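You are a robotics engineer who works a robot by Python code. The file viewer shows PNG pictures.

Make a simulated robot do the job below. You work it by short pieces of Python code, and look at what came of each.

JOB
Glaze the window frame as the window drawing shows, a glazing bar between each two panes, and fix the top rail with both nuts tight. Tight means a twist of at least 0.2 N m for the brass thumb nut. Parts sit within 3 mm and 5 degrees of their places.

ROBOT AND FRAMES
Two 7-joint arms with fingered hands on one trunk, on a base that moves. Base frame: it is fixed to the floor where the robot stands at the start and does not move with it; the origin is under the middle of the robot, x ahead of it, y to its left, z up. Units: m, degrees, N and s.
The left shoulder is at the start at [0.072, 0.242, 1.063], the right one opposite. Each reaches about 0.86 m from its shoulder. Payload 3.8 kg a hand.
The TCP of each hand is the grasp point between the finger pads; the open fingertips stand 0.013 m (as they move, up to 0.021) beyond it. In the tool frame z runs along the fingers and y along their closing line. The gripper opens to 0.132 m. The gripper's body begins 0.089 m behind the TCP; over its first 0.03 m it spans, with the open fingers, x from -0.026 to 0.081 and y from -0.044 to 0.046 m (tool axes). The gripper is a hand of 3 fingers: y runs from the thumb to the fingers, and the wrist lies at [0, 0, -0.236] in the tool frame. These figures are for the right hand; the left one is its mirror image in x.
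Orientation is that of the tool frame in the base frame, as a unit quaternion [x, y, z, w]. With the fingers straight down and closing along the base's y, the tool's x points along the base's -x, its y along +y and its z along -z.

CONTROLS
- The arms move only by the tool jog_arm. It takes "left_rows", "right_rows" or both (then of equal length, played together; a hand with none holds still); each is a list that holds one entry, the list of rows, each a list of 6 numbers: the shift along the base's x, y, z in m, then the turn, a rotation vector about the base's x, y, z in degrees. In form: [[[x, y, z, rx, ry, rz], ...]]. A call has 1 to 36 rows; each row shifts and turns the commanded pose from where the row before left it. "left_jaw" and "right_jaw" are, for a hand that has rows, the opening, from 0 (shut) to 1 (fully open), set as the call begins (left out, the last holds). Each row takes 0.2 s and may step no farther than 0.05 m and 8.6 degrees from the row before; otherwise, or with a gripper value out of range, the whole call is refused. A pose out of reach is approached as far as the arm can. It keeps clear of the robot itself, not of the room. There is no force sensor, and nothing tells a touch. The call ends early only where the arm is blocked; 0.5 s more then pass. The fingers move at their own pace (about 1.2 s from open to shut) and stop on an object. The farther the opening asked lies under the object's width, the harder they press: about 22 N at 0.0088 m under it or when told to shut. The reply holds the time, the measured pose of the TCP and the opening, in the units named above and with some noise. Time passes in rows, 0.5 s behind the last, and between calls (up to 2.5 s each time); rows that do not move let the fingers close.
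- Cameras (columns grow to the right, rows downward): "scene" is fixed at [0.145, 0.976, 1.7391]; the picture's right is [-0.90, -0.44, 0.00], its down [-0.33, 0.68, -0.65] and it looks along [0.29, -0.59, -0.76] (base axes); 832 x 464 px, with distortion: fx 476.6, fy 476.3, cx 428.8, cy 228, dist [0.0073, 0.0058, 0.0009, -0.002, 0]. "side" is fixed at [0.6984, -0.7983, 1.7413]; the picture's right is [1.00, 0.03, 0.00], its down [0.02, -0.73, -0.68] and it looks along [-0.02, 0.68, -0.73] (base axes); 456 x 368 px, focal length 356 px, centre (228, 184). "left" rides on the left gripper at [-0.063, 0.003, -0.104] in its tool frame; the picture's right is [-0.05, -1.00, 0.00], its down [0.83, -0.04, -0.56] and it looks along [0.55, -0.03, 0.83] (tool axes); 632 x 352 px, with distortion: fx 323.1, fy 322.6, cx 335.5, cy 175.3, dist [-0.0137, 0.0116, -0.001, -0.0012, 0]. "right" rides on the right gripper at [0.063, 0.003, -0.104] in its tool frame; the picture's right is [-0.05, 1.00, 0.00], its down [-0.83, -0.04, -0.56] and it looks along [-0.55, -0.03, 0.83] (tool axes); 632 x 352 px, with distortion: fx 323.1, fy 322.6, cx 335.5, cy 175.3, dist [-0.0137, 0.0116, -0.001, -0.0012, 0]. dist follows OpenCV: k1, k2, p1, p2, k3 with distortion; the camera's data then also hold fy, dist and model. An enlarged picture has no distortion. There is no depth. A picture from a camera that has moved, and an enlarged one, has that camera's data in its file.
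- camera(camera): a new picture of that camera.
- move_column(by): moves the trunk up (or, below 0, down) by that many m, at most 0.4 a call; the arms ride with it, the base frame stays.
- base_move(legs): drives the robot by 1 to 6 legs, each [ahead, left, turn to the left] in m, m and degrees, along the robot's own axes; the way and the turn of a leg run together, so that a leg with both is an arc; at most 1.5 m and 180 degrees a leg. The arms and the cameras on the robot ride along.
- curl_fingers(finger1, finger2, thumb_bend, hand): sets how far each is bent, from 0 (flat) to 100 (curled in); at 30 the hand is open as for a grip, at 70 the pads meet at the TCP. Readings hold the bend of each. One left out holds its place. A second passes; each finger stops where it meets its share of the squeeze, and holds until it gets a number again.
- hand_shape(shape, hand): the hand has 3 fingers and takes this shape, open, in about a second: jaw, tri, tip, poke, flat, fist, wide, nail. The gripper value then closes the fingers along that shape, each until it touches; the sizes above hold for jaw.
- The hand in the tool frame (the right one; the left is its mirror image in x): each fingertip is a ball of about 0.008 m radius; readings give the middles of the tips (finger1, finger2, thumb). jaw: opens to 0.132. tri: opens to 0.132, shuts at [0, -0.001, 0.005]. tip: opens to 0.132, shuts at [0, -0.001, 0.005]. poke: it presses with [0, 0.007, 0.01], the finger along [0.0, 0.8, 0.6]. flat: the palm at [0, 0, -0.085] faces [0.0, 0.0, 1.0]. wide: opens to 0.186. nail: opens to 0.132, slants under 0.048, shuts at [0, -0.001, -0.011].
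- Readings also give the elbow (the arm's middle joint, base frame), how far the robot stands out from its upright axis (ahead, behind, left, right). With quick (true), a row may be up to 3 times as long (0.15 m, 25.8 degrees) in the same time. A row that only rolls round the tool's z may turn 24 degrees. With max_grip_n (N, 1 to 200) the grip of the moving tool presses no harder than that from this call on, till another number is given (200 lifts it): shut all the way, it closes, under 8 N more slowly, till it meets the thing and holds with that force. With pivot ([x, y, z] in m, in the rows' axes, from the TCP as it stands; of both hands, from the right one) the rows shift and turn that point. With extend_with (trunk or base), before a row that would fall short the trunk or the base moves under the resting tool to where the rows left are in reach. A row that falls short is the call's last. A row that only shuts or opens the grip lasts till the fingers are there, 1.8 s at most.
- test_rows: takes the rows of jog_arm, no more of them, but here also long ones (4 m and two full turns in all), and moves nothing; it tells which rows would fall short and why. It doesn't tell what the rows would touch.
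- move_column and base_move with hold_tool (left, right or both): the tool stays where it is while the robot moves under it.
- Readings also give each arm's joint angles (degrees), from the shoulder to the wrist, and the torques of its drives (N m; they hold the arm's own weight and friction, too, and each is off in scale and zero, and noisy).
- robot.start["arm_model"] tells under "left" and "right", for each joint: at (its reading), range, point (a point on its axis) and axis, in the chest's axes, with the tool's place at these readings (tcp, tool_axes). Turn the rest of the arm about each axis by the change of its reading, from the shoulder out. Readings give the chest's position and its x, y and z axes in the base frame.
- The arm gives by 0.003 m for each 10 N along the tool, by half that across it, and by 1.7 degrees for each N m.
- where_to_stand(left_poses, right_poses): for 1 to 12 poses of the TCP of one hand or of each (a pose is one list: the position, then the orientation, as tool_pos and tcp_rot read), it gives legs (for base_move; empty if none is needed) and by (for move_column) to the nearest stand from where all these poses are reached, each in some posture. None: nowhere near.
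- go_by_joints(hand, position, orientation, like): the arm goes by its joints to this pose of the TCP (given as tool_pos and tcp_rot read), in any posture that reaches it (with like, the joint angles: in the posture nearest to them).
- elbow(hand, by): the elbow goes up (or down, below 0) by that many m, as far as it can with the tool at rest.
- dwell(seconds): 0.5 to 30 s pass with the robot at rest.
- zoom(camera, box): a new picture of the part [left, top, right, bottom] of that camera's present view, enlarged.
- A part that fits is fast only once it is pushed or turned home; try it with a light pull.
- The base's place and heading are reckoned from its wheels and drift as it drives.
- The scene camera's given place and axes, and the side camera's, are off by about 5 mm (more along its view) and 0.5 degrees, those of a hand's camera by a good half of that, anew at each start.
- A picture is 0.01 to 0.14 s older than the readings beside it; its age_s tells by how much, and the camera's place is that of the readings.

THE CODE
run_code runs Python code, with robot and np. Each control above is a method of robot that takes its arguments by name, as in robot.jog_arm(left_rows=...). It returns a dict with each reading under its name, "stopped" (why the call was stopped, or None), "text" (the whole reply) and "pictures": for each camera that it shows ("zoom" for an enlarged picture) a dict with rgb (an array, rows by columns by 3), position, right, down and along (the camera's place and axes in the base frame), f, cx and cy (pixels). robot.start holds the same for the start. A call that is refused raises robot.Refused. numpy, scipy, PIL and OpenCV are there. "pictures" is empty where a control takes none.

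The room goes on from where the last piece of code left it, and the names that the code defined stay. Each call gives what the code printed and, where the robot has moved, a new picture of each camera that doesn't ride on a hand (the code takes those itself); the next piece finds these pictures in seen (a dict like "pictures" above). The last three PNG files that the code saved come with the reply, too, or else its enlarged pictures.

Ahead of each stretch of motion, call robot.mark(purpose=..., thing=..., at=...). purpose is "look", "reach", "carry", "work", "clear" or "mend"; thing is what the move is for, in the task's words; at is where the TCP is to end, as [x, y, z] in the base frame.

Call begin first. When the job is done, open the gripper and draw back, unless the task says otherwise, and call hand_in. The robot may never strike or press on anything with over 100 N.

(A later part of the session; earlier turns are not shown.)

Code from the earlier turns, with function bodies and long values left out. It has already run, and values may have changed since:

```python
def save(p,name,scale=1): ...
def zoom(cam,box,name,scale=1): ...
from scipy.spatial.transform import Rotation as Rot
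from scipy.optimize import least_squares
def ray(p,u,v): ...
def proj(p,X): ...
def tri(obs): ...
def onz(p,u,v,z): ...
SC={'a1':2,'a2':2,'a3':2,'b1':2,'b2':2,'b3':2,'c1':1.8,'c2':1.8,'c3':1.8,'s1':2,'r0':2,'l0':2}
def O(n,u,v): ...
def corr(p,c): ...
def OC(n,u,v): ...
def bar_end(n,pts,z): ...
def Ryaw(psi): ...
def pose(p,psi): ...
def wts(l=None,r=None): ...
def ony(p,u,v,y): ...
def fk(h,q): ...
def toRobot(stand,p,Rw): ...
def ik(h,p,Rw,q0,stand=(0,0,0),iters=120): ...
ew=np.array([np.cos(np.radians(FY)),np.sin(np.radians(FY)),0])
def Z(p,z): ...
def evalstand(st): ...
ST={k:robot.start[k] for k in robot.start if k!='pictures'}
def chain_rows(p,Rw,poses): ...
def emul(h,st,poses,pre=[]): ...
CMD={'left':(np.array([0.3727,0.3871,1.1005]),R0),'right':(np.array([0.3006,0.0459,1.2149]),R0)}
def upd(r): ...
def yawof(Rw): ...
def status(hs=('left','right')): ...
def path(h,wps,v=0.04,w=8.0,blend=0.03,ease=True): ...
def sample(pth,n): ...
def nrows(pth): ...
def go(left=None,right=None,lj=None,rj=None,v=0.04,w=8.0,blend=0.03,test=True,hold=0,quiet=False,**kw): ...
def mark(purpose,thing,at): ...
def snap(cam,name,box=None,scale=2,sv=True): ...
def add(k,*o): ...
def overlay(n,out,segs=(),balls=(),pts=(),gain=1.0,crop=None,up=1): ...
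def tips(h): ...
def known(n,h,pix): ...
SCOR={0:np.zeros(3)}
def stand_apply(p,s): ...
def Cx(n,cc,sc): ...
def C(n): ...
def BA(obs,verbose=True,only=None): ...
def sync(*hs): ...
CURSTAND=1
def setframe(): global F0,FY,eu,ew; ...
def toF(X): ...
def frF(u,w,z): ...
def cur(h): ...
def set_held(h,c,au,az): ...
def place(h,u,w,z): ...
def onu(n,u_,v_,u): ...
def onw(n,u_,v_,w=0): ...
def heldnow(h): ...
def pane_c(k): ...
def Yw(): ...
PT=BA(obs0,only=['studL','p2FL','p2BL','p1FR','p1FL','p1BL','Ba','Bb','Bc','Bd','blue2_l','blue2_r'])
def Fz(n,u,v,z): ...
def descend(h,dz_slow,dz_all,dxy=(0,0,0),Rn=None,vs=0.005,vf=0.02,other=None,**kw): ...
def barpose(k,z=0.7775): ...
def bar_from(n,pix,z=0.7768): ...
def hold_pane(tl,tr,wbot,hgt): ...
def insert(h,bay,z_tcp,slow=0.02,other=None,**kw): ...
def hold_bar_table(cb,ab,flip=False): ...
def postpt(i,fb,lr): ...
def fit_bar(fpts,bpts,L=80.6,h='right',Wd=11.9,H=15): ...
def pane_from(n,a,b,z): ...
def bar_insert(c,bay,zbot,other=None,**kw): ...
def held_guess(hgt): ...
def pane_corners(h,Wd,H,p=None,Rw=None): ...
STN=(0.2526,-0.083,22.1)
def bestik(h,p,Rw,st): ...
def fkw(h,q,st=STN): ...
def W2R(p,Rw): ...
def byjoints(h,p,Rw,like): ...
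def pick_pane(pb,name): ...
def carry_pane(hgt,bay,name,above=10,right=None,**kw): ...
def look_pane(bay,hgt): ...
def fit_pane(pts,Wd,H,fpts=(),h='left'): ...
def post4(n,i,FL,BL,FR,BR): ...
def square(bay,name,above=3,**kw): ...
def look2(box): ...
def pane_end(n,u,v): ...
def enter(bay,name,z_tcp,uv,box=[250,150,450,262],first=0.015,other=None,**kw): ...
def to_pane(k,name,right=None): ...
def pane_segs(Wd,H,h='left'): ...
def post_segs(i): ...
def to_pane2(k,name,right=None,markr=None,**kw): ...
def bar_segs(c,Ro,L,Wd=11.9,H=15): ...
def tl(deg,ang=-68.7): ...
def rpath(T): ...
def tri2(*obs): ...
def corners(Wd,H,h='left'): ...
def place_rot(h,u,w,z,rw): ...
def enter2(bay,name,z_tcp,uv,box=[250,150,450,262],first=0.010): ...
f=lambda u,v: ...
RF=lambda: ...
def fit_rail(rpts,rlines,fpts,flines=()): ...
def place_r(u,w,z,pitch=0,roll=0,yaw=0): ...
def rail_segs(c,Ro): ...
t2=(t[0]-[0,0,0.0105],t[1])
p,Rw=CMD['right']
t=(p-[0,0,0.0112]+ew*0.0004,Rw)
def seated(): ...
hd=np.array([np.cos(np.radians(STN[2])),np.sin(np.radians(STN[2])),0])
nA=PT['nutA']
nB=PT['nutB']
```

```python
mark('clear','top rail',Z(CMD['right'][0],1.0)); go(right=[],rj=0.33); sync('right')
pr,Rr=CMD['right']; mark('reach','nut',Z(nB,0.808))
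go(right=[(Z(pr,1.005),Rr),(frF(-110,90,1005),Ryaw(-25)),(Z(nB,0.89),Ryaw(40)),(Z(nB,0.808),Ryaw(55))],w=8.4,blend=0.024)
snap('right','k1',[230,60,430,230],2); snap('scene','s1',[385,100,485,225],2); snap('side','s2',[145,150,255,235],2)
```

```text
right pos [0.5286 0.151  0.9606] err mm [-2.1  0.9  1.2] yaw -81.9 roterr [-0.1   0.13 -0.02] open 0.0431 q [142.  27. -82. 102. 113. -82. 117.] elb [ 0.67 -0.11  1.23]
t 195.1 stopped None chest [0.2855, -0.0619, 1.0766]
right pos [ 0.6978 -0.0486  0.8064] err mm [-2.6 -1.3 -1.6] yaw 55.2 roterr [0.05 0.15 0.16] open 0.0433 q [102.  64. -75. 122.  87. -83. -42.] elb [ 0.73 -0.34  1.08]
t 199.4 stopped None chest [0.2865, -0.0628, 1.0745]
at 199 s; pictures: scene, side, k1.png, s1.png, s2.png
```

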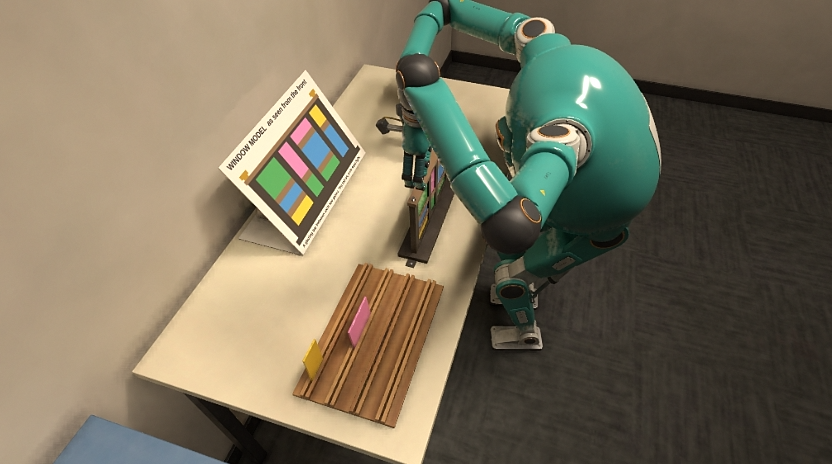

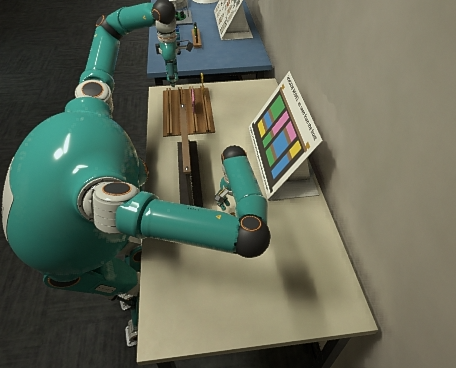

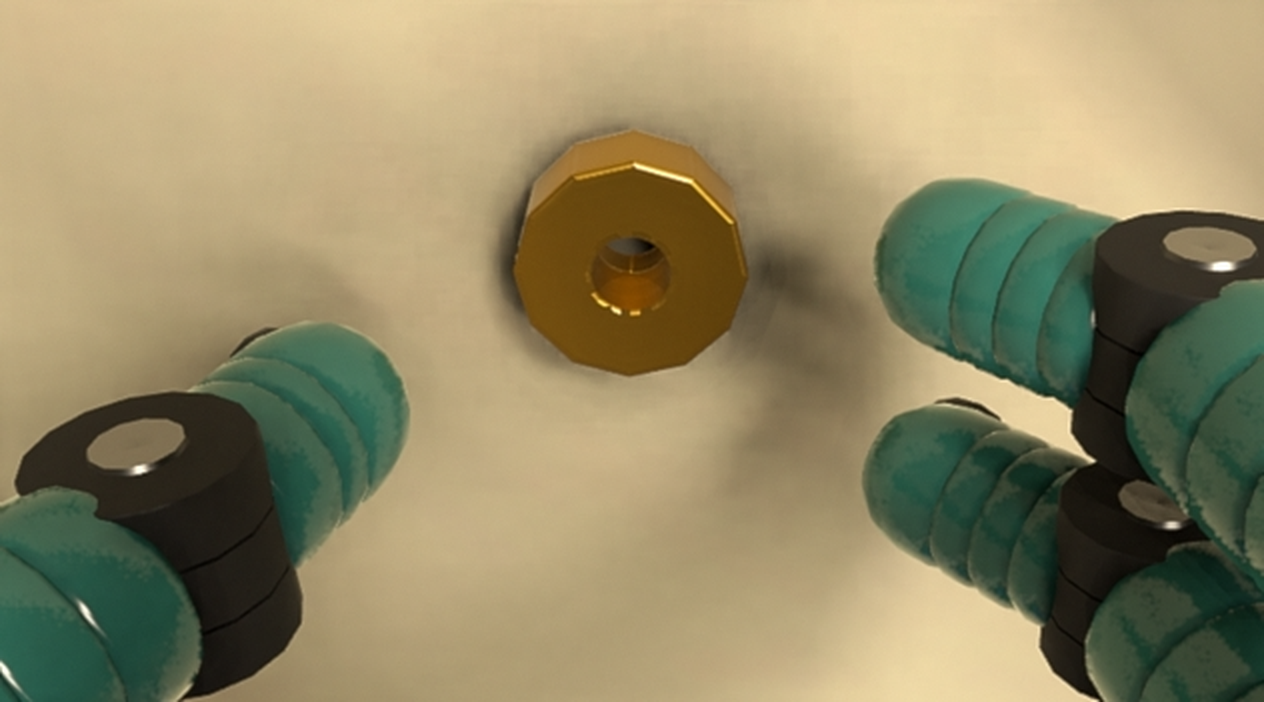

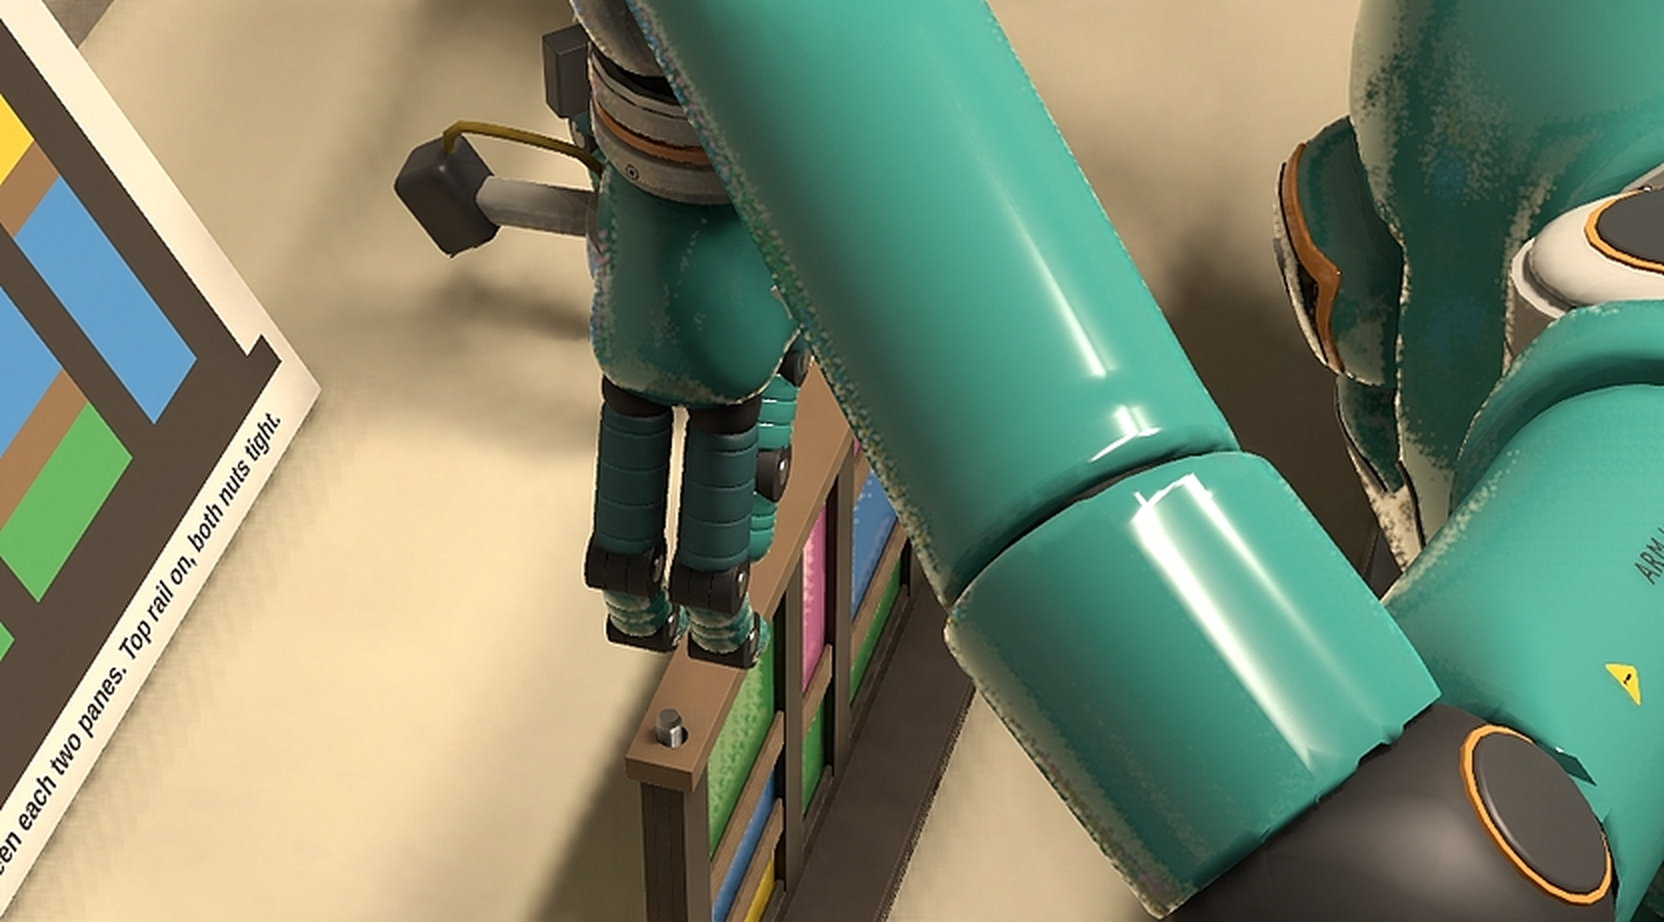

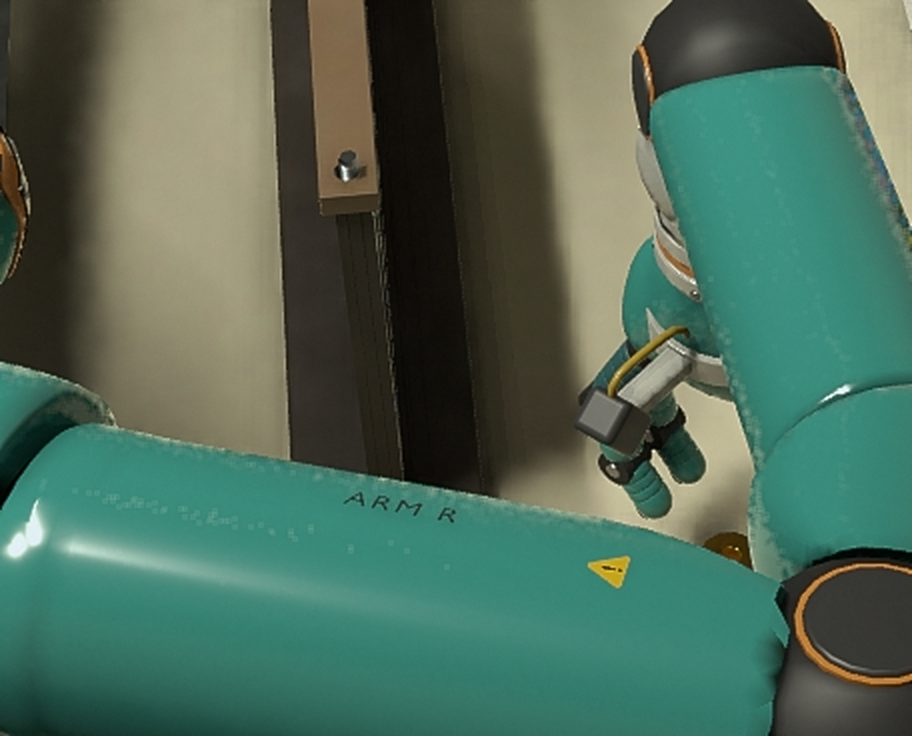

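```python
f=lambda u,v,z=0.7757:onz(*OC('k1',u,v),z)
V=[f(514,272),f(747,274),f(635,164),f(630,376)]; cB=f(631,274); print(cB,np.mean(V,0),np.linalg.norm(V[0]-V[1]),np.linalg.norm(V[2]-V[3]),np.degrees(np.arctan2(*(V[1]-V[0])[1::-1])),'hole',np.linalg.norm(f(591,274)-f(671,274)))
for dz in (0.008,0.009,0.010,0.011): print(dz,proj(C('k1'),V[2]-[0,0,dz])[0]*2)
for d in (0.04,0.06,0.08,0.10,0.12):
    for yw in (30,100):
        g=Z(nA,0.777)+hd*d
        print(d,yw,end=' ')
        try: go(left=[(Z(g+[0,0.15,0],1.02),Ryaw(yw*0.7)),(Z(g,0.86),Ryaw(yw)),(g,Ryaw(yw))],test='only')
        except RuntimeError: pass
def stand_for(lp,rp):
    cv=lambda L:[[float(a) for a in np.r_[W2R(p,R_)[0],W2R(p,R_)[1].as_quat()]] for p,R_ in L]
    return robot.where_to_stand(left_poses=cv(lp),right_poses=cv(rp))['text']
print(stand_for([(Z(nA,0.777),Ryaw(100)),(Z(nA,0.85),Ryaw(100)),(frF(166.9,0,985),Ryaw(100))],[(frF(-166.9,0,985),Ryaw(100))]))
```

```text
[ 0.7    -0.0497  0.7757] [ 0.7    -0.0497  0.7757] 0.02537339344542879 0.025261172060881503 141.59131988902854 hole 0.008716289720384778
0.008 [635.7747 137.1026]
0.009 [635.8665 133.9129]
0.01 [635.9574 130.7595]
0.011 [636.0472 127.6415]
0.04 30 ok 14
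0.04 100 TEST: left hand would fall short: row 14, 15, 16, 17 (row 14: the arm would meet the robot's body; short by 0.004 m and 1.0 degrees; another posture of the arm reaches the last pose; with extend_with the robot looks for a place from which the rows are in reach)
left fingertips at the last pose, as now bent (base frame): [[0.445, 0.005, 0.771], [0.451, -0.019, 0.77], [0.486, 0.0, 0.772]]
0.06 30 ok 14
0.06 100 ok 17
0.08 30 ok 14
0.08 100 ok 17
0.1 30 ok 13
0.1 100 ok 17
0.12 30 ok 13
0.12 100 ok 17
legs: [[0.0, 0.075, 0.0]]
by: 0.0
at 199 s; pictures: scene, side
```

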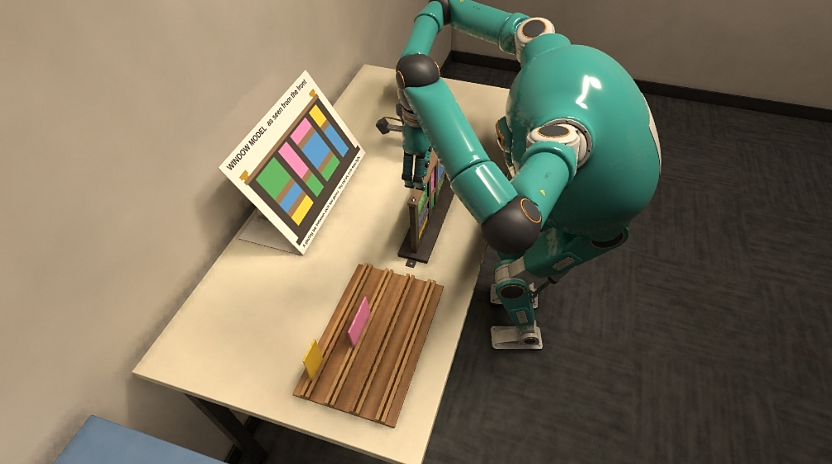

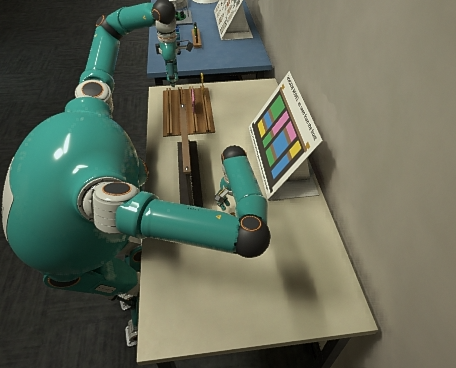

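```python
for d in (-0.005,0.0,0.015,0.03):
    for yw in (0,22,45):
        g=Z(nA,0.777)+hd*d
        print(d,yw,end=' ')
        try: go(left=[(Z(g+[0.04,0.15,0],1.02),Ryaw(yw)),(Z(g+hd*0.01,0.86),Ryaw(yw)),(g,Ryaw(yw))],test='only')
        except RuntimeError: pass
```

```text
-0.005 0 TEST: left hand would fall short: row 10, 11, 12, 13, 14 (row 10: the arm would meet the robot's body; short by 0.011 m and 0.0 degrees; no clear posture reaches the last pose from here; it does with the base 0.0 m ahead and 0.1 to the left; it does with the tool turned by [-11.0, 11.0, 0.0] degrees about the base axes; with extend_with the robot looks for a place from which the rows are in reach)
left fingertips at the last pose, as now bent (base frame): [[0.436, -0.002, 0.771], [0.412, -0.003, 0.77], [0.425, -0.041, 0.772]]
-0.005 22 TEST: left hand would fall short: row 11, 12, 13, 14 (row 11: the arm would meet the robot's body; short by 0.019 m and 0.0 degrees; no clear posture reaches the last pose from here; it does with the base 0.0 m ahead and 0.1 to the left; it does with the tool turned by [-6.0, 14.0, 0.0] degrees about the base axes; with extend_with the robot looks for a place from which the rows are in reach)
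left fingertips at the last pose, as now bent (base frame): [[0.428, 0.001, 0.771], [0.407, -0.009, 0.77], [0.432, -0.039, 0.772]]
-0.005 45 TEST: left hand would fall short: row 10, 11, 12, 13, 14 (row 10: the arm would meet the robot's body; short by 0.004 m and 0.0 degrees; no clear posture reaches the last pose from here; it does with the base 0.0 m ahead and 0.1 to the left; it does with the tool turned by [-11.0, 11.0, 0.0] degrees about the base axes; with extend_with the robot looks for a place from which the rows are in reach)
left fingertips at the last pose, as now bent (base frame): [[0.419, 0.001, 0.771], [0.403, -0.017, 0.77], [0.439, -0.035, 0.772]]
0.0 0 TEST: left hand would fall short: row 11, 12, 13, 14 (row 11: the arm would meet the robot's body; short by 0.021 m and 0.0 degrees; the last pose is in reach with the trunk moved by 0.1 m; with extend_with the robot looks for a place from which the rows are in reach)
left fingertips at the last pose, as now bent (base frame): [[0.441, 0.0, 0.771], [0.417, -0.001, 0.77], [0.429, -0.039, 0.772]]
0.0 22 TEST: left hand would fall short: row 11, 12, 13, 14 (row 11: the arm would meet the robot's body; short by 0.011 m and 0.0 degrees; the last pose is in reach with the trunk moved by 0.1 m; with extend_with the robot looks for a place from which the rows are in reach)
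left fingertips at the last pose, as now bent (base frame): [[0.433, 0.003, 0.771], [0.411, -0.007, 0.77], [0.436, -0.037, 0.772]]
0.0 45 TEST: left hand would fall short: row 11, 12, 13, 14 (row 11: the arm would meet the robot's body; short by 0.036 m and 0.0 degrees; the last pose is in reach with the trunk moved by 0.1 m; with extend_with the robot looks for a place from which the rows are in reach)
left fingertips at the last pose, as now bent (base frame): [[0.424, 0.003, 0.771], [0.408, -0.015, 0.77], [0.443, -0.033, 0.772]]
0.015 0 TEST: left hand would fall short: row 12, 13, 14 (row 12: the arm would meet the robot's body; short by 0.022 m and 0.0 degrees; the last pose is in reach with the trunk moved by -0.1 m; with extend_with the robot looks for a place from which the rows are in reach)
left fingertips at the last pose, as now bent (base frame): [[0.455, 0.006, 0.771], [0.431, 0.005, 0.77], [0.443, -0.033, 0.772]]
0.015 22 TEST: left hand would fall short: row 12, 13, 14 (row 12: the arm would meet the robot's body; short by 0.027 m and 0.0 degrees; the last pose is in reach with the trunk moved by -0.1 m; with extend_with the robot looks for a place from which the rows are in reach)
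left fingertips at the last pose, as now bent (base frame): [[0.447, 0.009, 0.771], [0.425, -0.001, 0.77], [0.45, -0.032, 0.772]]
0.015 45 TEST: left hand would fall short: row 11, 12, 13, 14 (row 11: the arm would meet the robot's body; short by 0.004 m and 0.0 degrees; the last pose is in reach with the trunk moved by 0.1 m; with extend_with the robot looks for a place from which the rows are in reach)
left fingertips at the last pose, as now bent (base frame): [[0.438, 0.009, 0.771], [0.421, -0.009, 0.77], [0.457, -0.027, 0.772]]
0.03 0 TEST: left hand would fall short: row 13, 14 (row 13: the arm would meet the robot's body; short by 0.012 m and 0.0 degrees; the last pose is in reach with the trunk moved by -0.05 m; with extend_with the robot looks for a place from which the rows are in reach)
left fingertips at the last pose, as now bent (base frame): [[0.468, 0.012, 0.771], [0.444, 0.011, 0.77], [0.457, -0.027, 0.772]]
0.03 22 TEST: left hand would fall short: row 13, 14 (row 13: the arm would meet the robot's body; short by 0.012 m and 0.0 degrees; the last pose is in reach with the trunk moved by -0.05 m; with extend_with the robot looks for a place from which the rows are in reach)
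left fingertips at the last pose, as now bent (base frame): [[0.46, 0.015, 0.771], [0.438, 0.005, 0.77], [0.464, -0.026, 0.772]]
0.03 45 TEST: left hand would fall short: row 13, 14 (row 13: the arm would meet the robot's body; short by 0.012 m and 0.0 degrees; the last pose is in reach with the trunk moved by -0.05 m; with extend_with the robot looks for a place from which the rows are in reach)
left fingertips at the last pose, as now bent (base frame): [[0.451, 0.015, 0.771], [0.435, -0.003, 0.77], [0.471, -0.021, 0.772]]
at 199 s; pictures: scene, side
```

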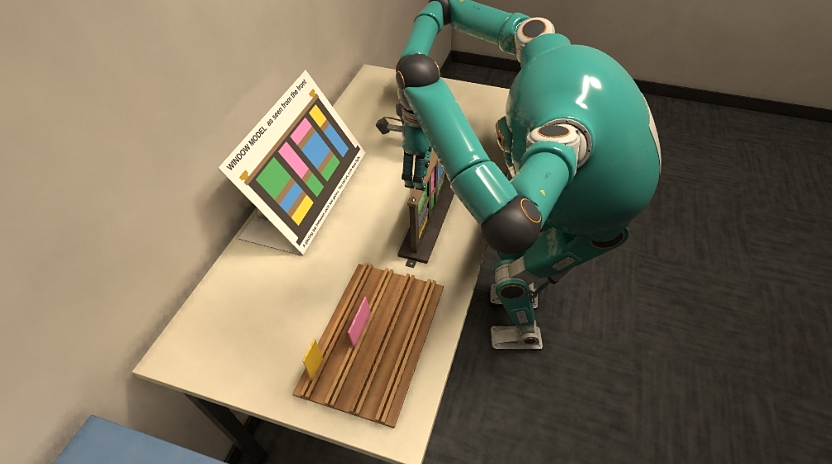

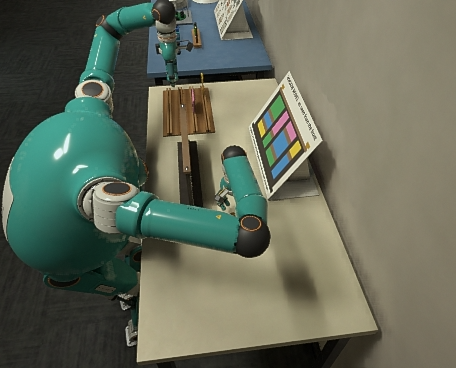

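```python
pr0=cur('right'); cB0=cB.copy()
mark('reach','nut',Z(nA,0.808))
r=robot.base_move(legs=[[-0.10,0,0]],hold_tool='right'); upd(r); print(r['stopped'],ST['robot x, y, heading'])
SCOR[2]=SCOR[1].copy(); CURSTAND=2; STN=(STN[0]-0.1*hd[0],STN[1]-0.1*hd[1],STN[2])
CMD['left']=cur('left'); CMD['right']=cur('right'); status(); print((cur('right')[0]-pr0[0])*1000)
snap('right','k1',[230,60,430,230],2); snap('left','l1',None,2)
```

```text
None [0.1583, -0.1152, 22.2]
left pos [0.385  0.2979 1.0594] err mm [0. 0. 0.] yaw 9.2 roterr [0. 0. 0.] open 0.0204 q [111.  99. -46. 122. -58. 110. -44.] elb [0.14 0.44 1.18]
right pos [ 0.7012 -0.0483  0.8063] err mm [0. 0. 0.] yaw 55.1 roterr [0. 0. 0.] open 0.0433 q [104.  57. -76.  98.  89. -84. -59.] elb [ 0.65 -0.34  1.07]
t 202.1 stopped None chest [0.1952, -0.0991, 1.0768]
[ 3.4007  0.2925 -0.1   ]
at 202 s; pictures: scene, side, k1.png, l1.png
```

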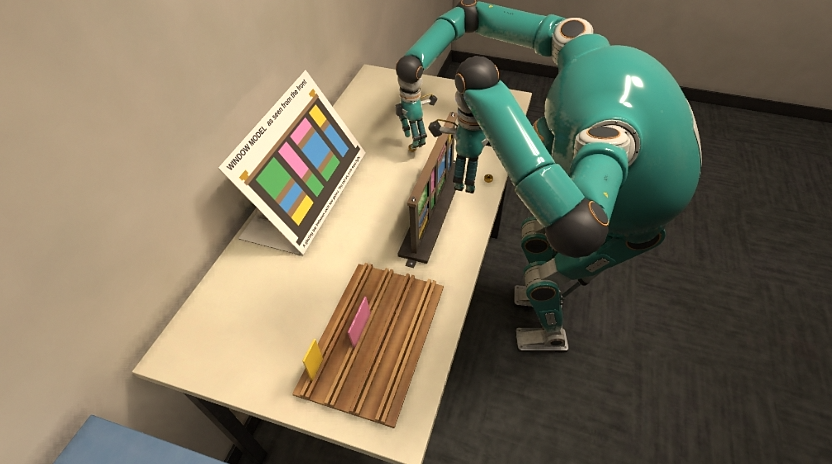

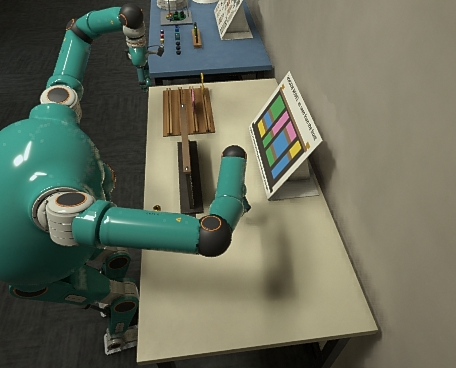

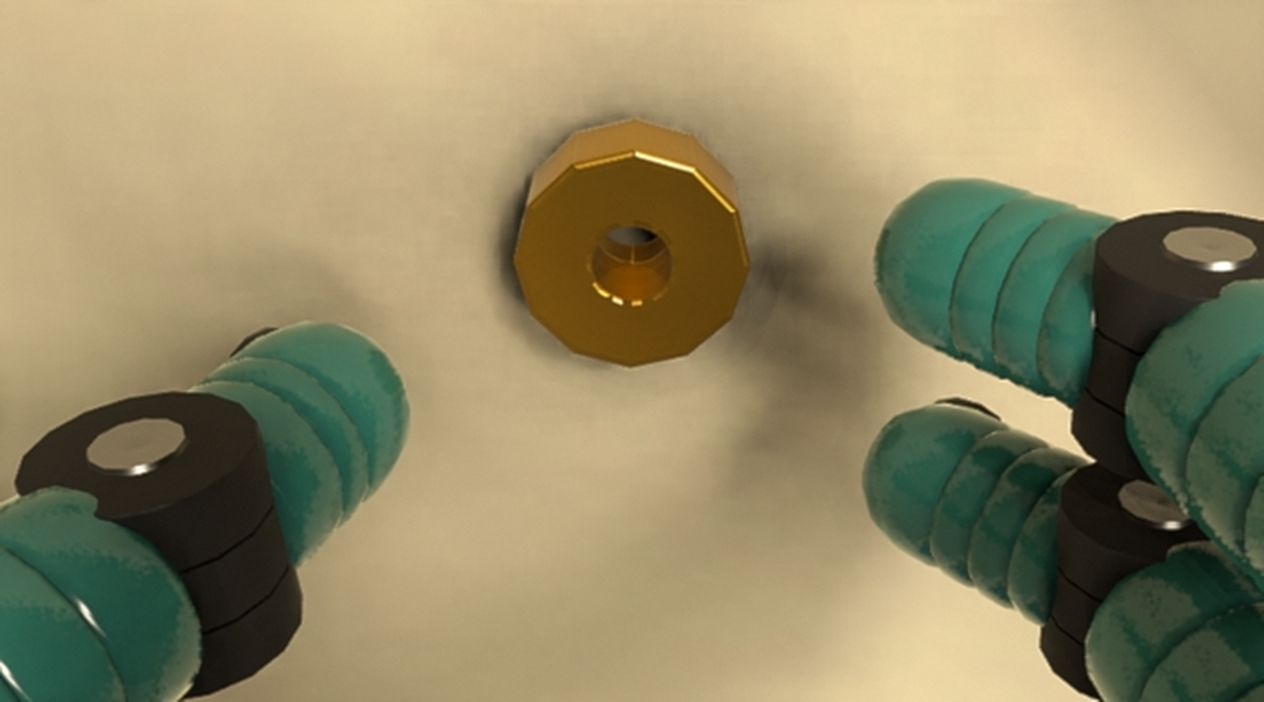

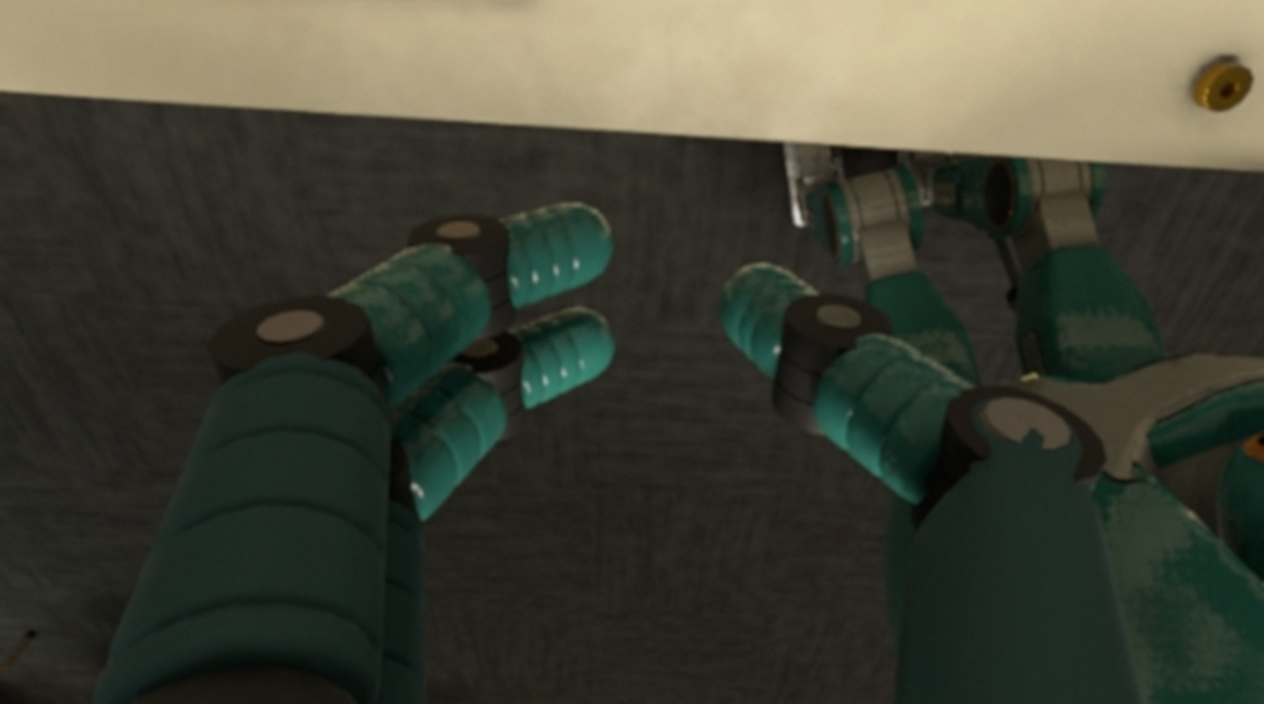

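```python
cB=onz(*OC('k1',632,264),0.7757); print(cB,(cB-cB0)*1000,(cB-nB)*1000)
a=onz(*OC('l1',1226,90),0.7757); print(a,(a-nA)*1000)
snap('side','s2',[147,199,167,215],2); snap('scene','s1',[476,170,502,186],1.2)
```

```text
[ 0.702  -0.0481  0.7757] [2.0048 1.6522 0.    ] [ 1.7014 -0.8247 -0.024 ]
[ 0.4356 -0.0188  0.7757] [0.5822 2.8657 0.1032]
at 202 s; pictures: s2.png, s1.png
```

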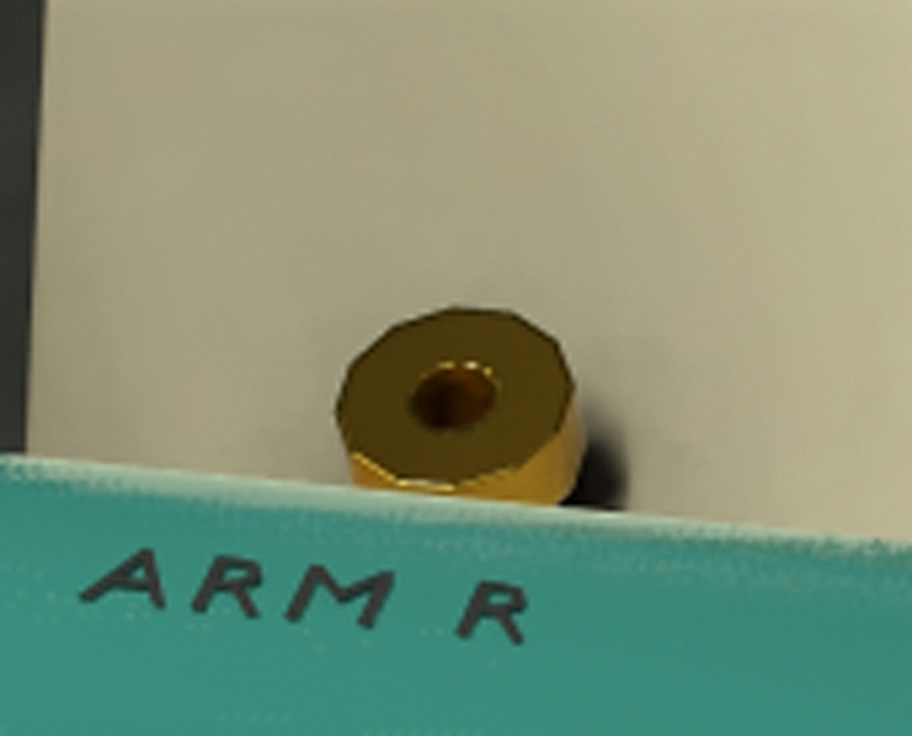

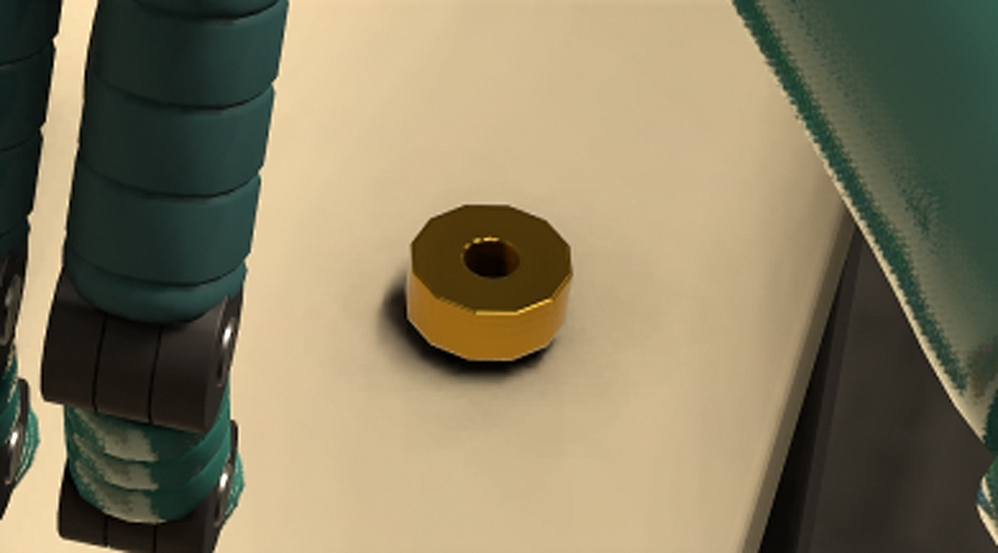

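```python
cA=onz(*OC('s1',490,258),0.7757); print(cA,nA)
A=[np.degrees(np.arctan2(*(onz(*OC('s1',*v),0.7757)-cA)[1::-1]))%30 for v in [(475,313),(520,311),(555,296),(572,272),(438,299),(413,277),(467,206),(507,206)]]; print(np.round(A,1))
ph=np.degrees(np.angle(np.mean(np.exp(1j*np.radians(np.array(A)*12)))))/12; ywA=(ph+15)%30+90; print(ph,ywA)
pl=CMD['left'][0]
lp=[(np.array([0.415,0.10,1.0]),Ryaw(55)),(Z(nA,0.88),Ryaw(ywA-8)),(Z(nA,0.808)+[0.001,0.001,0],Ryaw(ywA))]
gB=Z(cB,0.7775); RB=Ryaw(66.6)
go(left=lp,right=[(gB,RB)],w=8.4,test='only')
print(ik('left',Z(nA,0.78),Ryaw(ywA),[111,80,-60,122,-70,90,60],STN))
```

```text
[ 0.4352 -0.0215  0.7757] [ 0.4351 -0.0217  0.7756]
[11.  13.1 13.5 11.7 12.3 15.1  8.6  9. ]
11.801244609987771 116.80124460998778
ok 15
(array([116.7812,  33.4903, -90.4657, 128.0143, -97.0405,  75.8246, 125.0583]), np.float64(1.8743934075348778e-16), array([0.4473, 0.2672, 1.0928]))
at 202 s; pictures: scene, side
```

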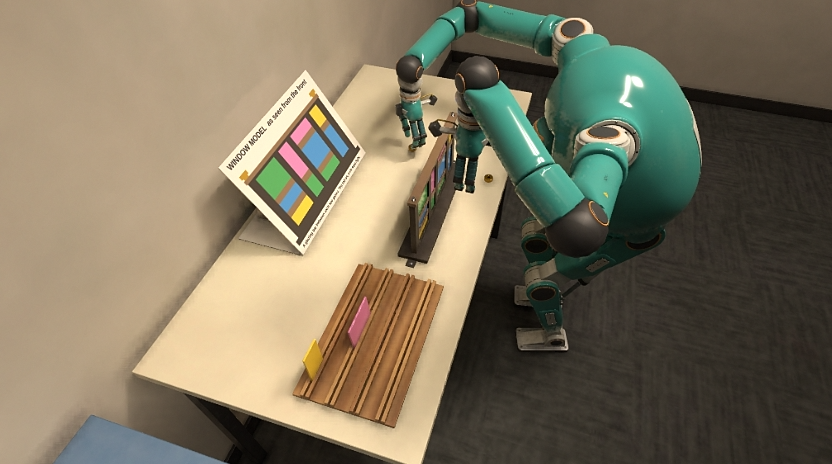

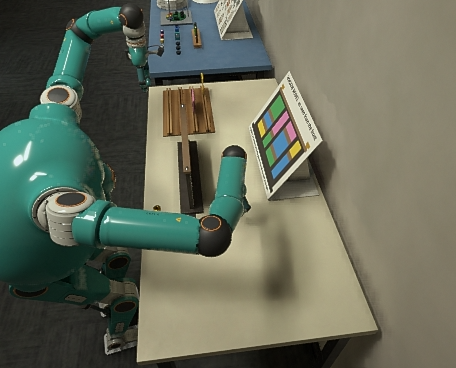

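```python
mark('reach','nut',Z(nA,0.808))
go(left=lp,right=[(gB,RB)],w=8.4,lj=0.33,blend=0.03)
snap('right','k1',[230,60,430,230],2); snap('left','l1',[230,60,430,230],2)
```

```text
left pos [ 0.4343 -0.0214  0.8103] err mm [-1.7 -0.7  2.3] yaw 116.7 roterr [-0.02 -0.26 -0.11] open 0.0423 q [120.  34. -88. 129. -93.  76. 126.] elb [0.44 0.27 1.12]
right pos [ 0.7018 -0.0473  0.7773] err mm [-0.3  0.8 -0.2] yaw 66.5 roterr [ 0.13  0.22 -0.14] open 0.0433 q [101.  56. -76.  97.  86. -82. -71.] elb [ 0.65 -0.34  1.06]
t 205.5 stopped None chest [0.1946, -0.0986, 1.076]
at 205 s; pictures: scene, side, k1.png, l1.png
```

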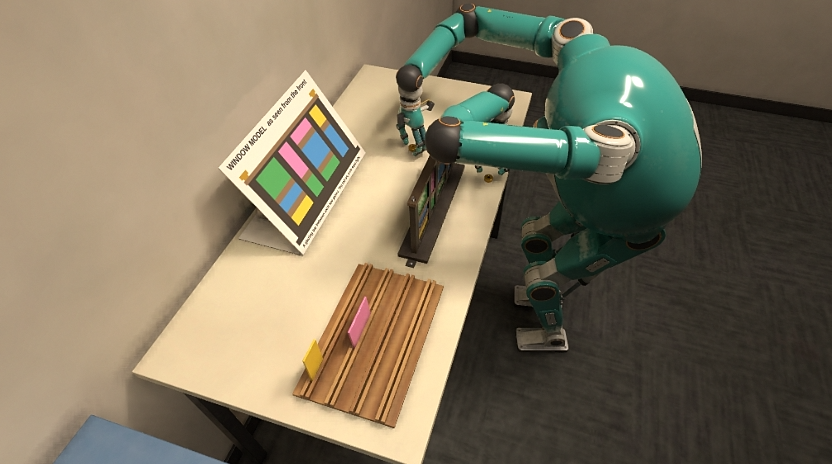

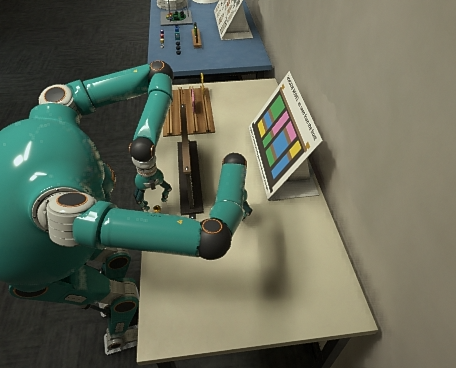

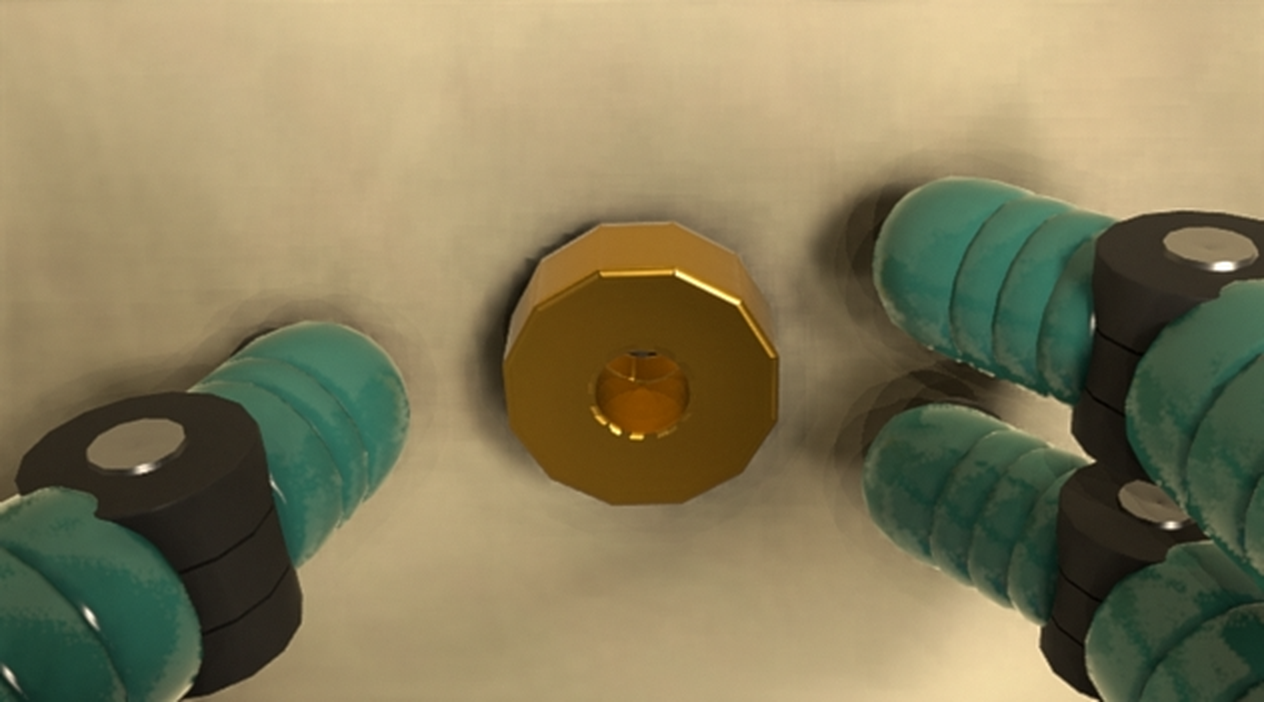

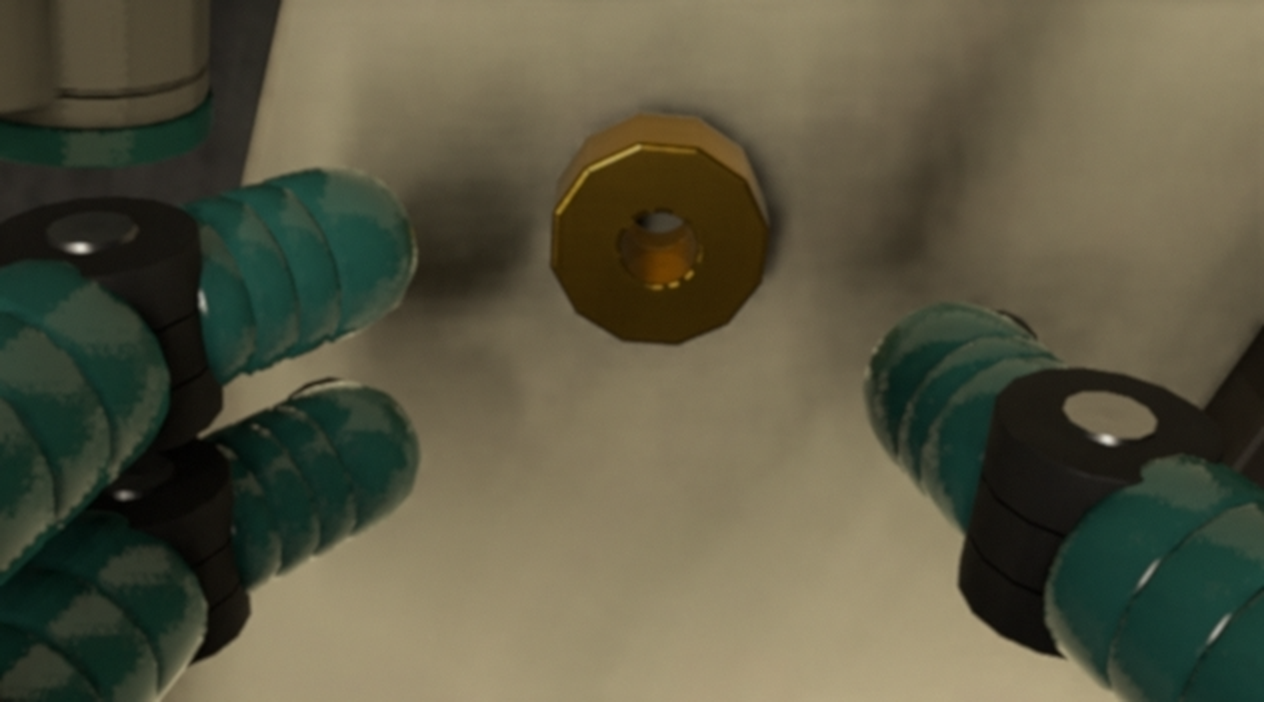

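```python
def intool(h,X):
    p,Rw=cur(h); return (Rw.inv().apply(X-p)*1000).round(2)
b=onz(*OC('k1',641,394),0.7757); print('B',b,intool('right',b))
a=onz(*OC('l1',660,248),0.7757); print('A',a,intool('left',a))
def fit_nut(n,verts,h,Rn=None):
    """verts: consecutive or scattered corners of the top face; returns centre, axis in tool"""
    p=C(n); tp,Rw=cur(h)
    c0=np.mean([onz(*OC(n,*v),tp[2]-0.002) for v in verts],0)
    def model(x):
        Ro=Rot.from_rotvec([x[3],x[4],0]); th=x[5]+np.arange(12)*np.pi/6; r=x[6] if Rn is None else Rn
        return x[:3]+Ro.apply(np.stack([r*np.cos(th),r*np.sin(th),0*th],1))
    def res(x):
        uv=proj(p,model(x))*SC[n]; r=[]
        for v in verts:
            d=uv-np.array(v); r+=list(d[np.argmin((d**2).sum(1))]/1.5)
        return np.r_[r,x[3:5]/np.radians(5),(x[2]-0.7757)/0.0003 if Rn is None else 0,(x[6]-0.0126)/0.001]
    best=None
    for t0 in np.radians([0,10,20]):
        s=least_squares(res,np.r_[c0,0,0,t0,0.0126],x_scale=0.001)
        if best is None or s.cost<best.cost: best=s
    x=best.x; ax=Rot.from_rotvec([x[3],x[4],0]).apply([0,0,1.])
    print(n,'rms',np.sqrt(2*best.cost/len(best.fun)).round(2),'centre',x[:3],'in tool',intool(h,x[:3]),'axis in tool deg',np.degrees(Rw.inv().apply(ax)[:2]).round(1),'phase %.1f'%(np.degrees(x[5])%30),'R %.2f'%(x[6]*1000)); return x[:3],ax,np.degrees(x[5])%30
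VB=[(598,271),(676,269),(744,303),(778,357),(778,420),(743,473),(683,503),(611,505),(548,476),(510,424),(503,361),(535,305)]
VA=[(641,145),(698,149),(745,179),(768,227),(760,281),(729,323),(678,345),(622,341),(577,314),(553,267),(555,215),(589,170)]
fit_nut('k1',VB,'right'); fit_nut('l1',VA,'left')
```

```text
B [ 0.7018 -0.0483  0.7757] [ 0.96 -0.48  1.6 ]
A [ 0.4357 -0.0225  0.7757] [ 1.49 -0.61 34.61]
k1 rms 0.76 centre [ 0.7016 -0.0484  0.7757] in tool [ 1.11 -0.36  1.6 ] axis in tool deg [-0.9 -0.9] phase 20.4 R 12.81
l1 rms 0.6 centre [ 0.4357 -0.0225  0.7757] in tool [ 1.56 -0.59 34.61] axis in tool deg [-1.1 -2.9] phase 9.6 R 12.56
at 205 s; pictures: none, as the robot has not moved
```

```python
sync('left','right'); gA=np.array([0.4357,-0.0225,0.7775]); mark('reach','nut',gA)
go(left=[(gA,Ryaw(115.5))],right=[],rj=0,v=0.013,max_grip_n=22)
snap('left','l1',[230,60,430,230],2)
```

```text
left pos [ 0.4363 -0.0228  0.7754] err mm [ 0.6 -0.3 -2.1] yaw 115.5 roterr [ 0.04 -0.16 -0.05] open 0.0423 q [116.  32. -92. 128. -98.  75. 125.] elb [0.44 0.27 1.09]
right pos [ 0.7016 -0.0473  0.7773] err mm [-0.2  0.   0. ] yaw 66.5 roterr [-0.03  0.25 -0.14] open 0.0172 q [101.  56. -76.  97.  86. -82. -71.] elb [ 0.65 -0.34  1.06]
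t 206.8 stopped None chest [0.1946, -0.0987, 1.076]
at 207 s; pictures: scene, side, l1.png
```

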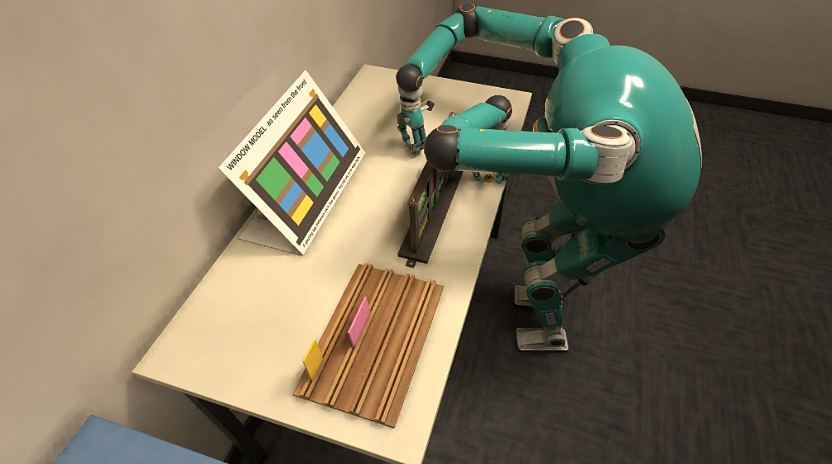

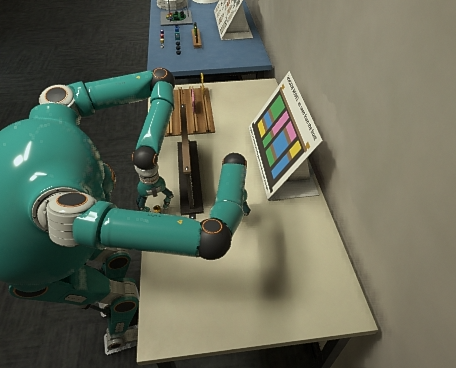

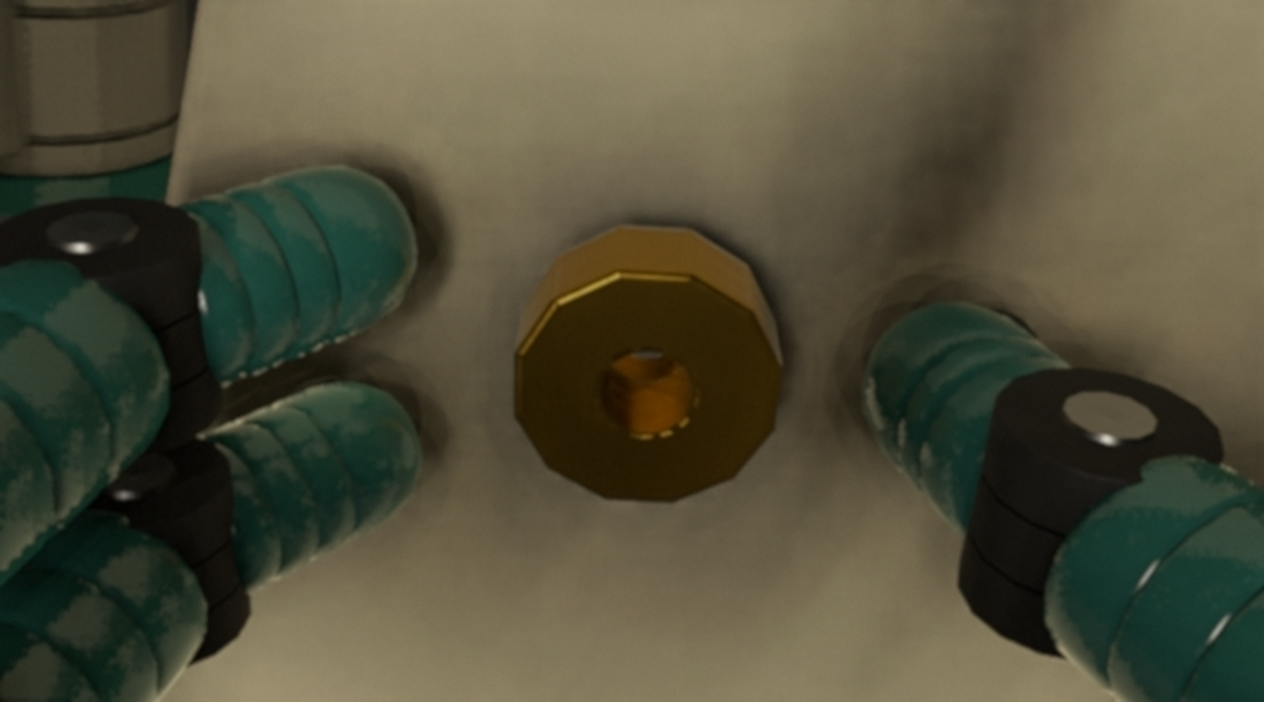

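```python
VA=[(619,272),(694,277),(756,314),(782,372),(775,429),(733,477),(671,501),(603,497),(548,467),(516,415),(516,352),(554,301)]
ca,_,_=fit_nut('l1',VA,'left'); o=intool('left',ca)
if np.hypot(o[0],o[1])<2.5:
    go(left=[],lj=0,max_grip_n=22)
    snap('right','k1',[230,60,430,230],2); snap('left','l1',[230,60,430,230],2); print(ST['left_fingertips'],ST['right_fingertips'])
```

```text
l1 rms 0.57 centre [ 0.4357 -0.0219  0.7757] in tool [-1.07  0.14 -0.3 ] axis in tool deg [ 1.5 -0.4] phase 9.2 R 12.88
left pos [ 0.4366 -0.0226  0.7756] err mm [ 0.9 -0.1 -1.9] yaw 115.5 roterr [-0.03 -0.25 -0.05] open 0.0168 q [117.  32. -92. 128. -98.  75. 125.] elb [0.44 0.27 1.09]
t 208.3 stopped None chest [0.1947, -0.0986, 1.0759]
[[-0.0118, 0.0156, 0.0052], [0.0122, 0.0152, 0.0048], [-0.0003, -0.0173, 0.0042]] [[0.0124, 0.015, 0.0064], [-0.0125, 0.0146, 0.0051], [-0.0001, -0.0173, 0.0038]]
at 208 s; pictures: scene, side, k1.png, l1.png
```

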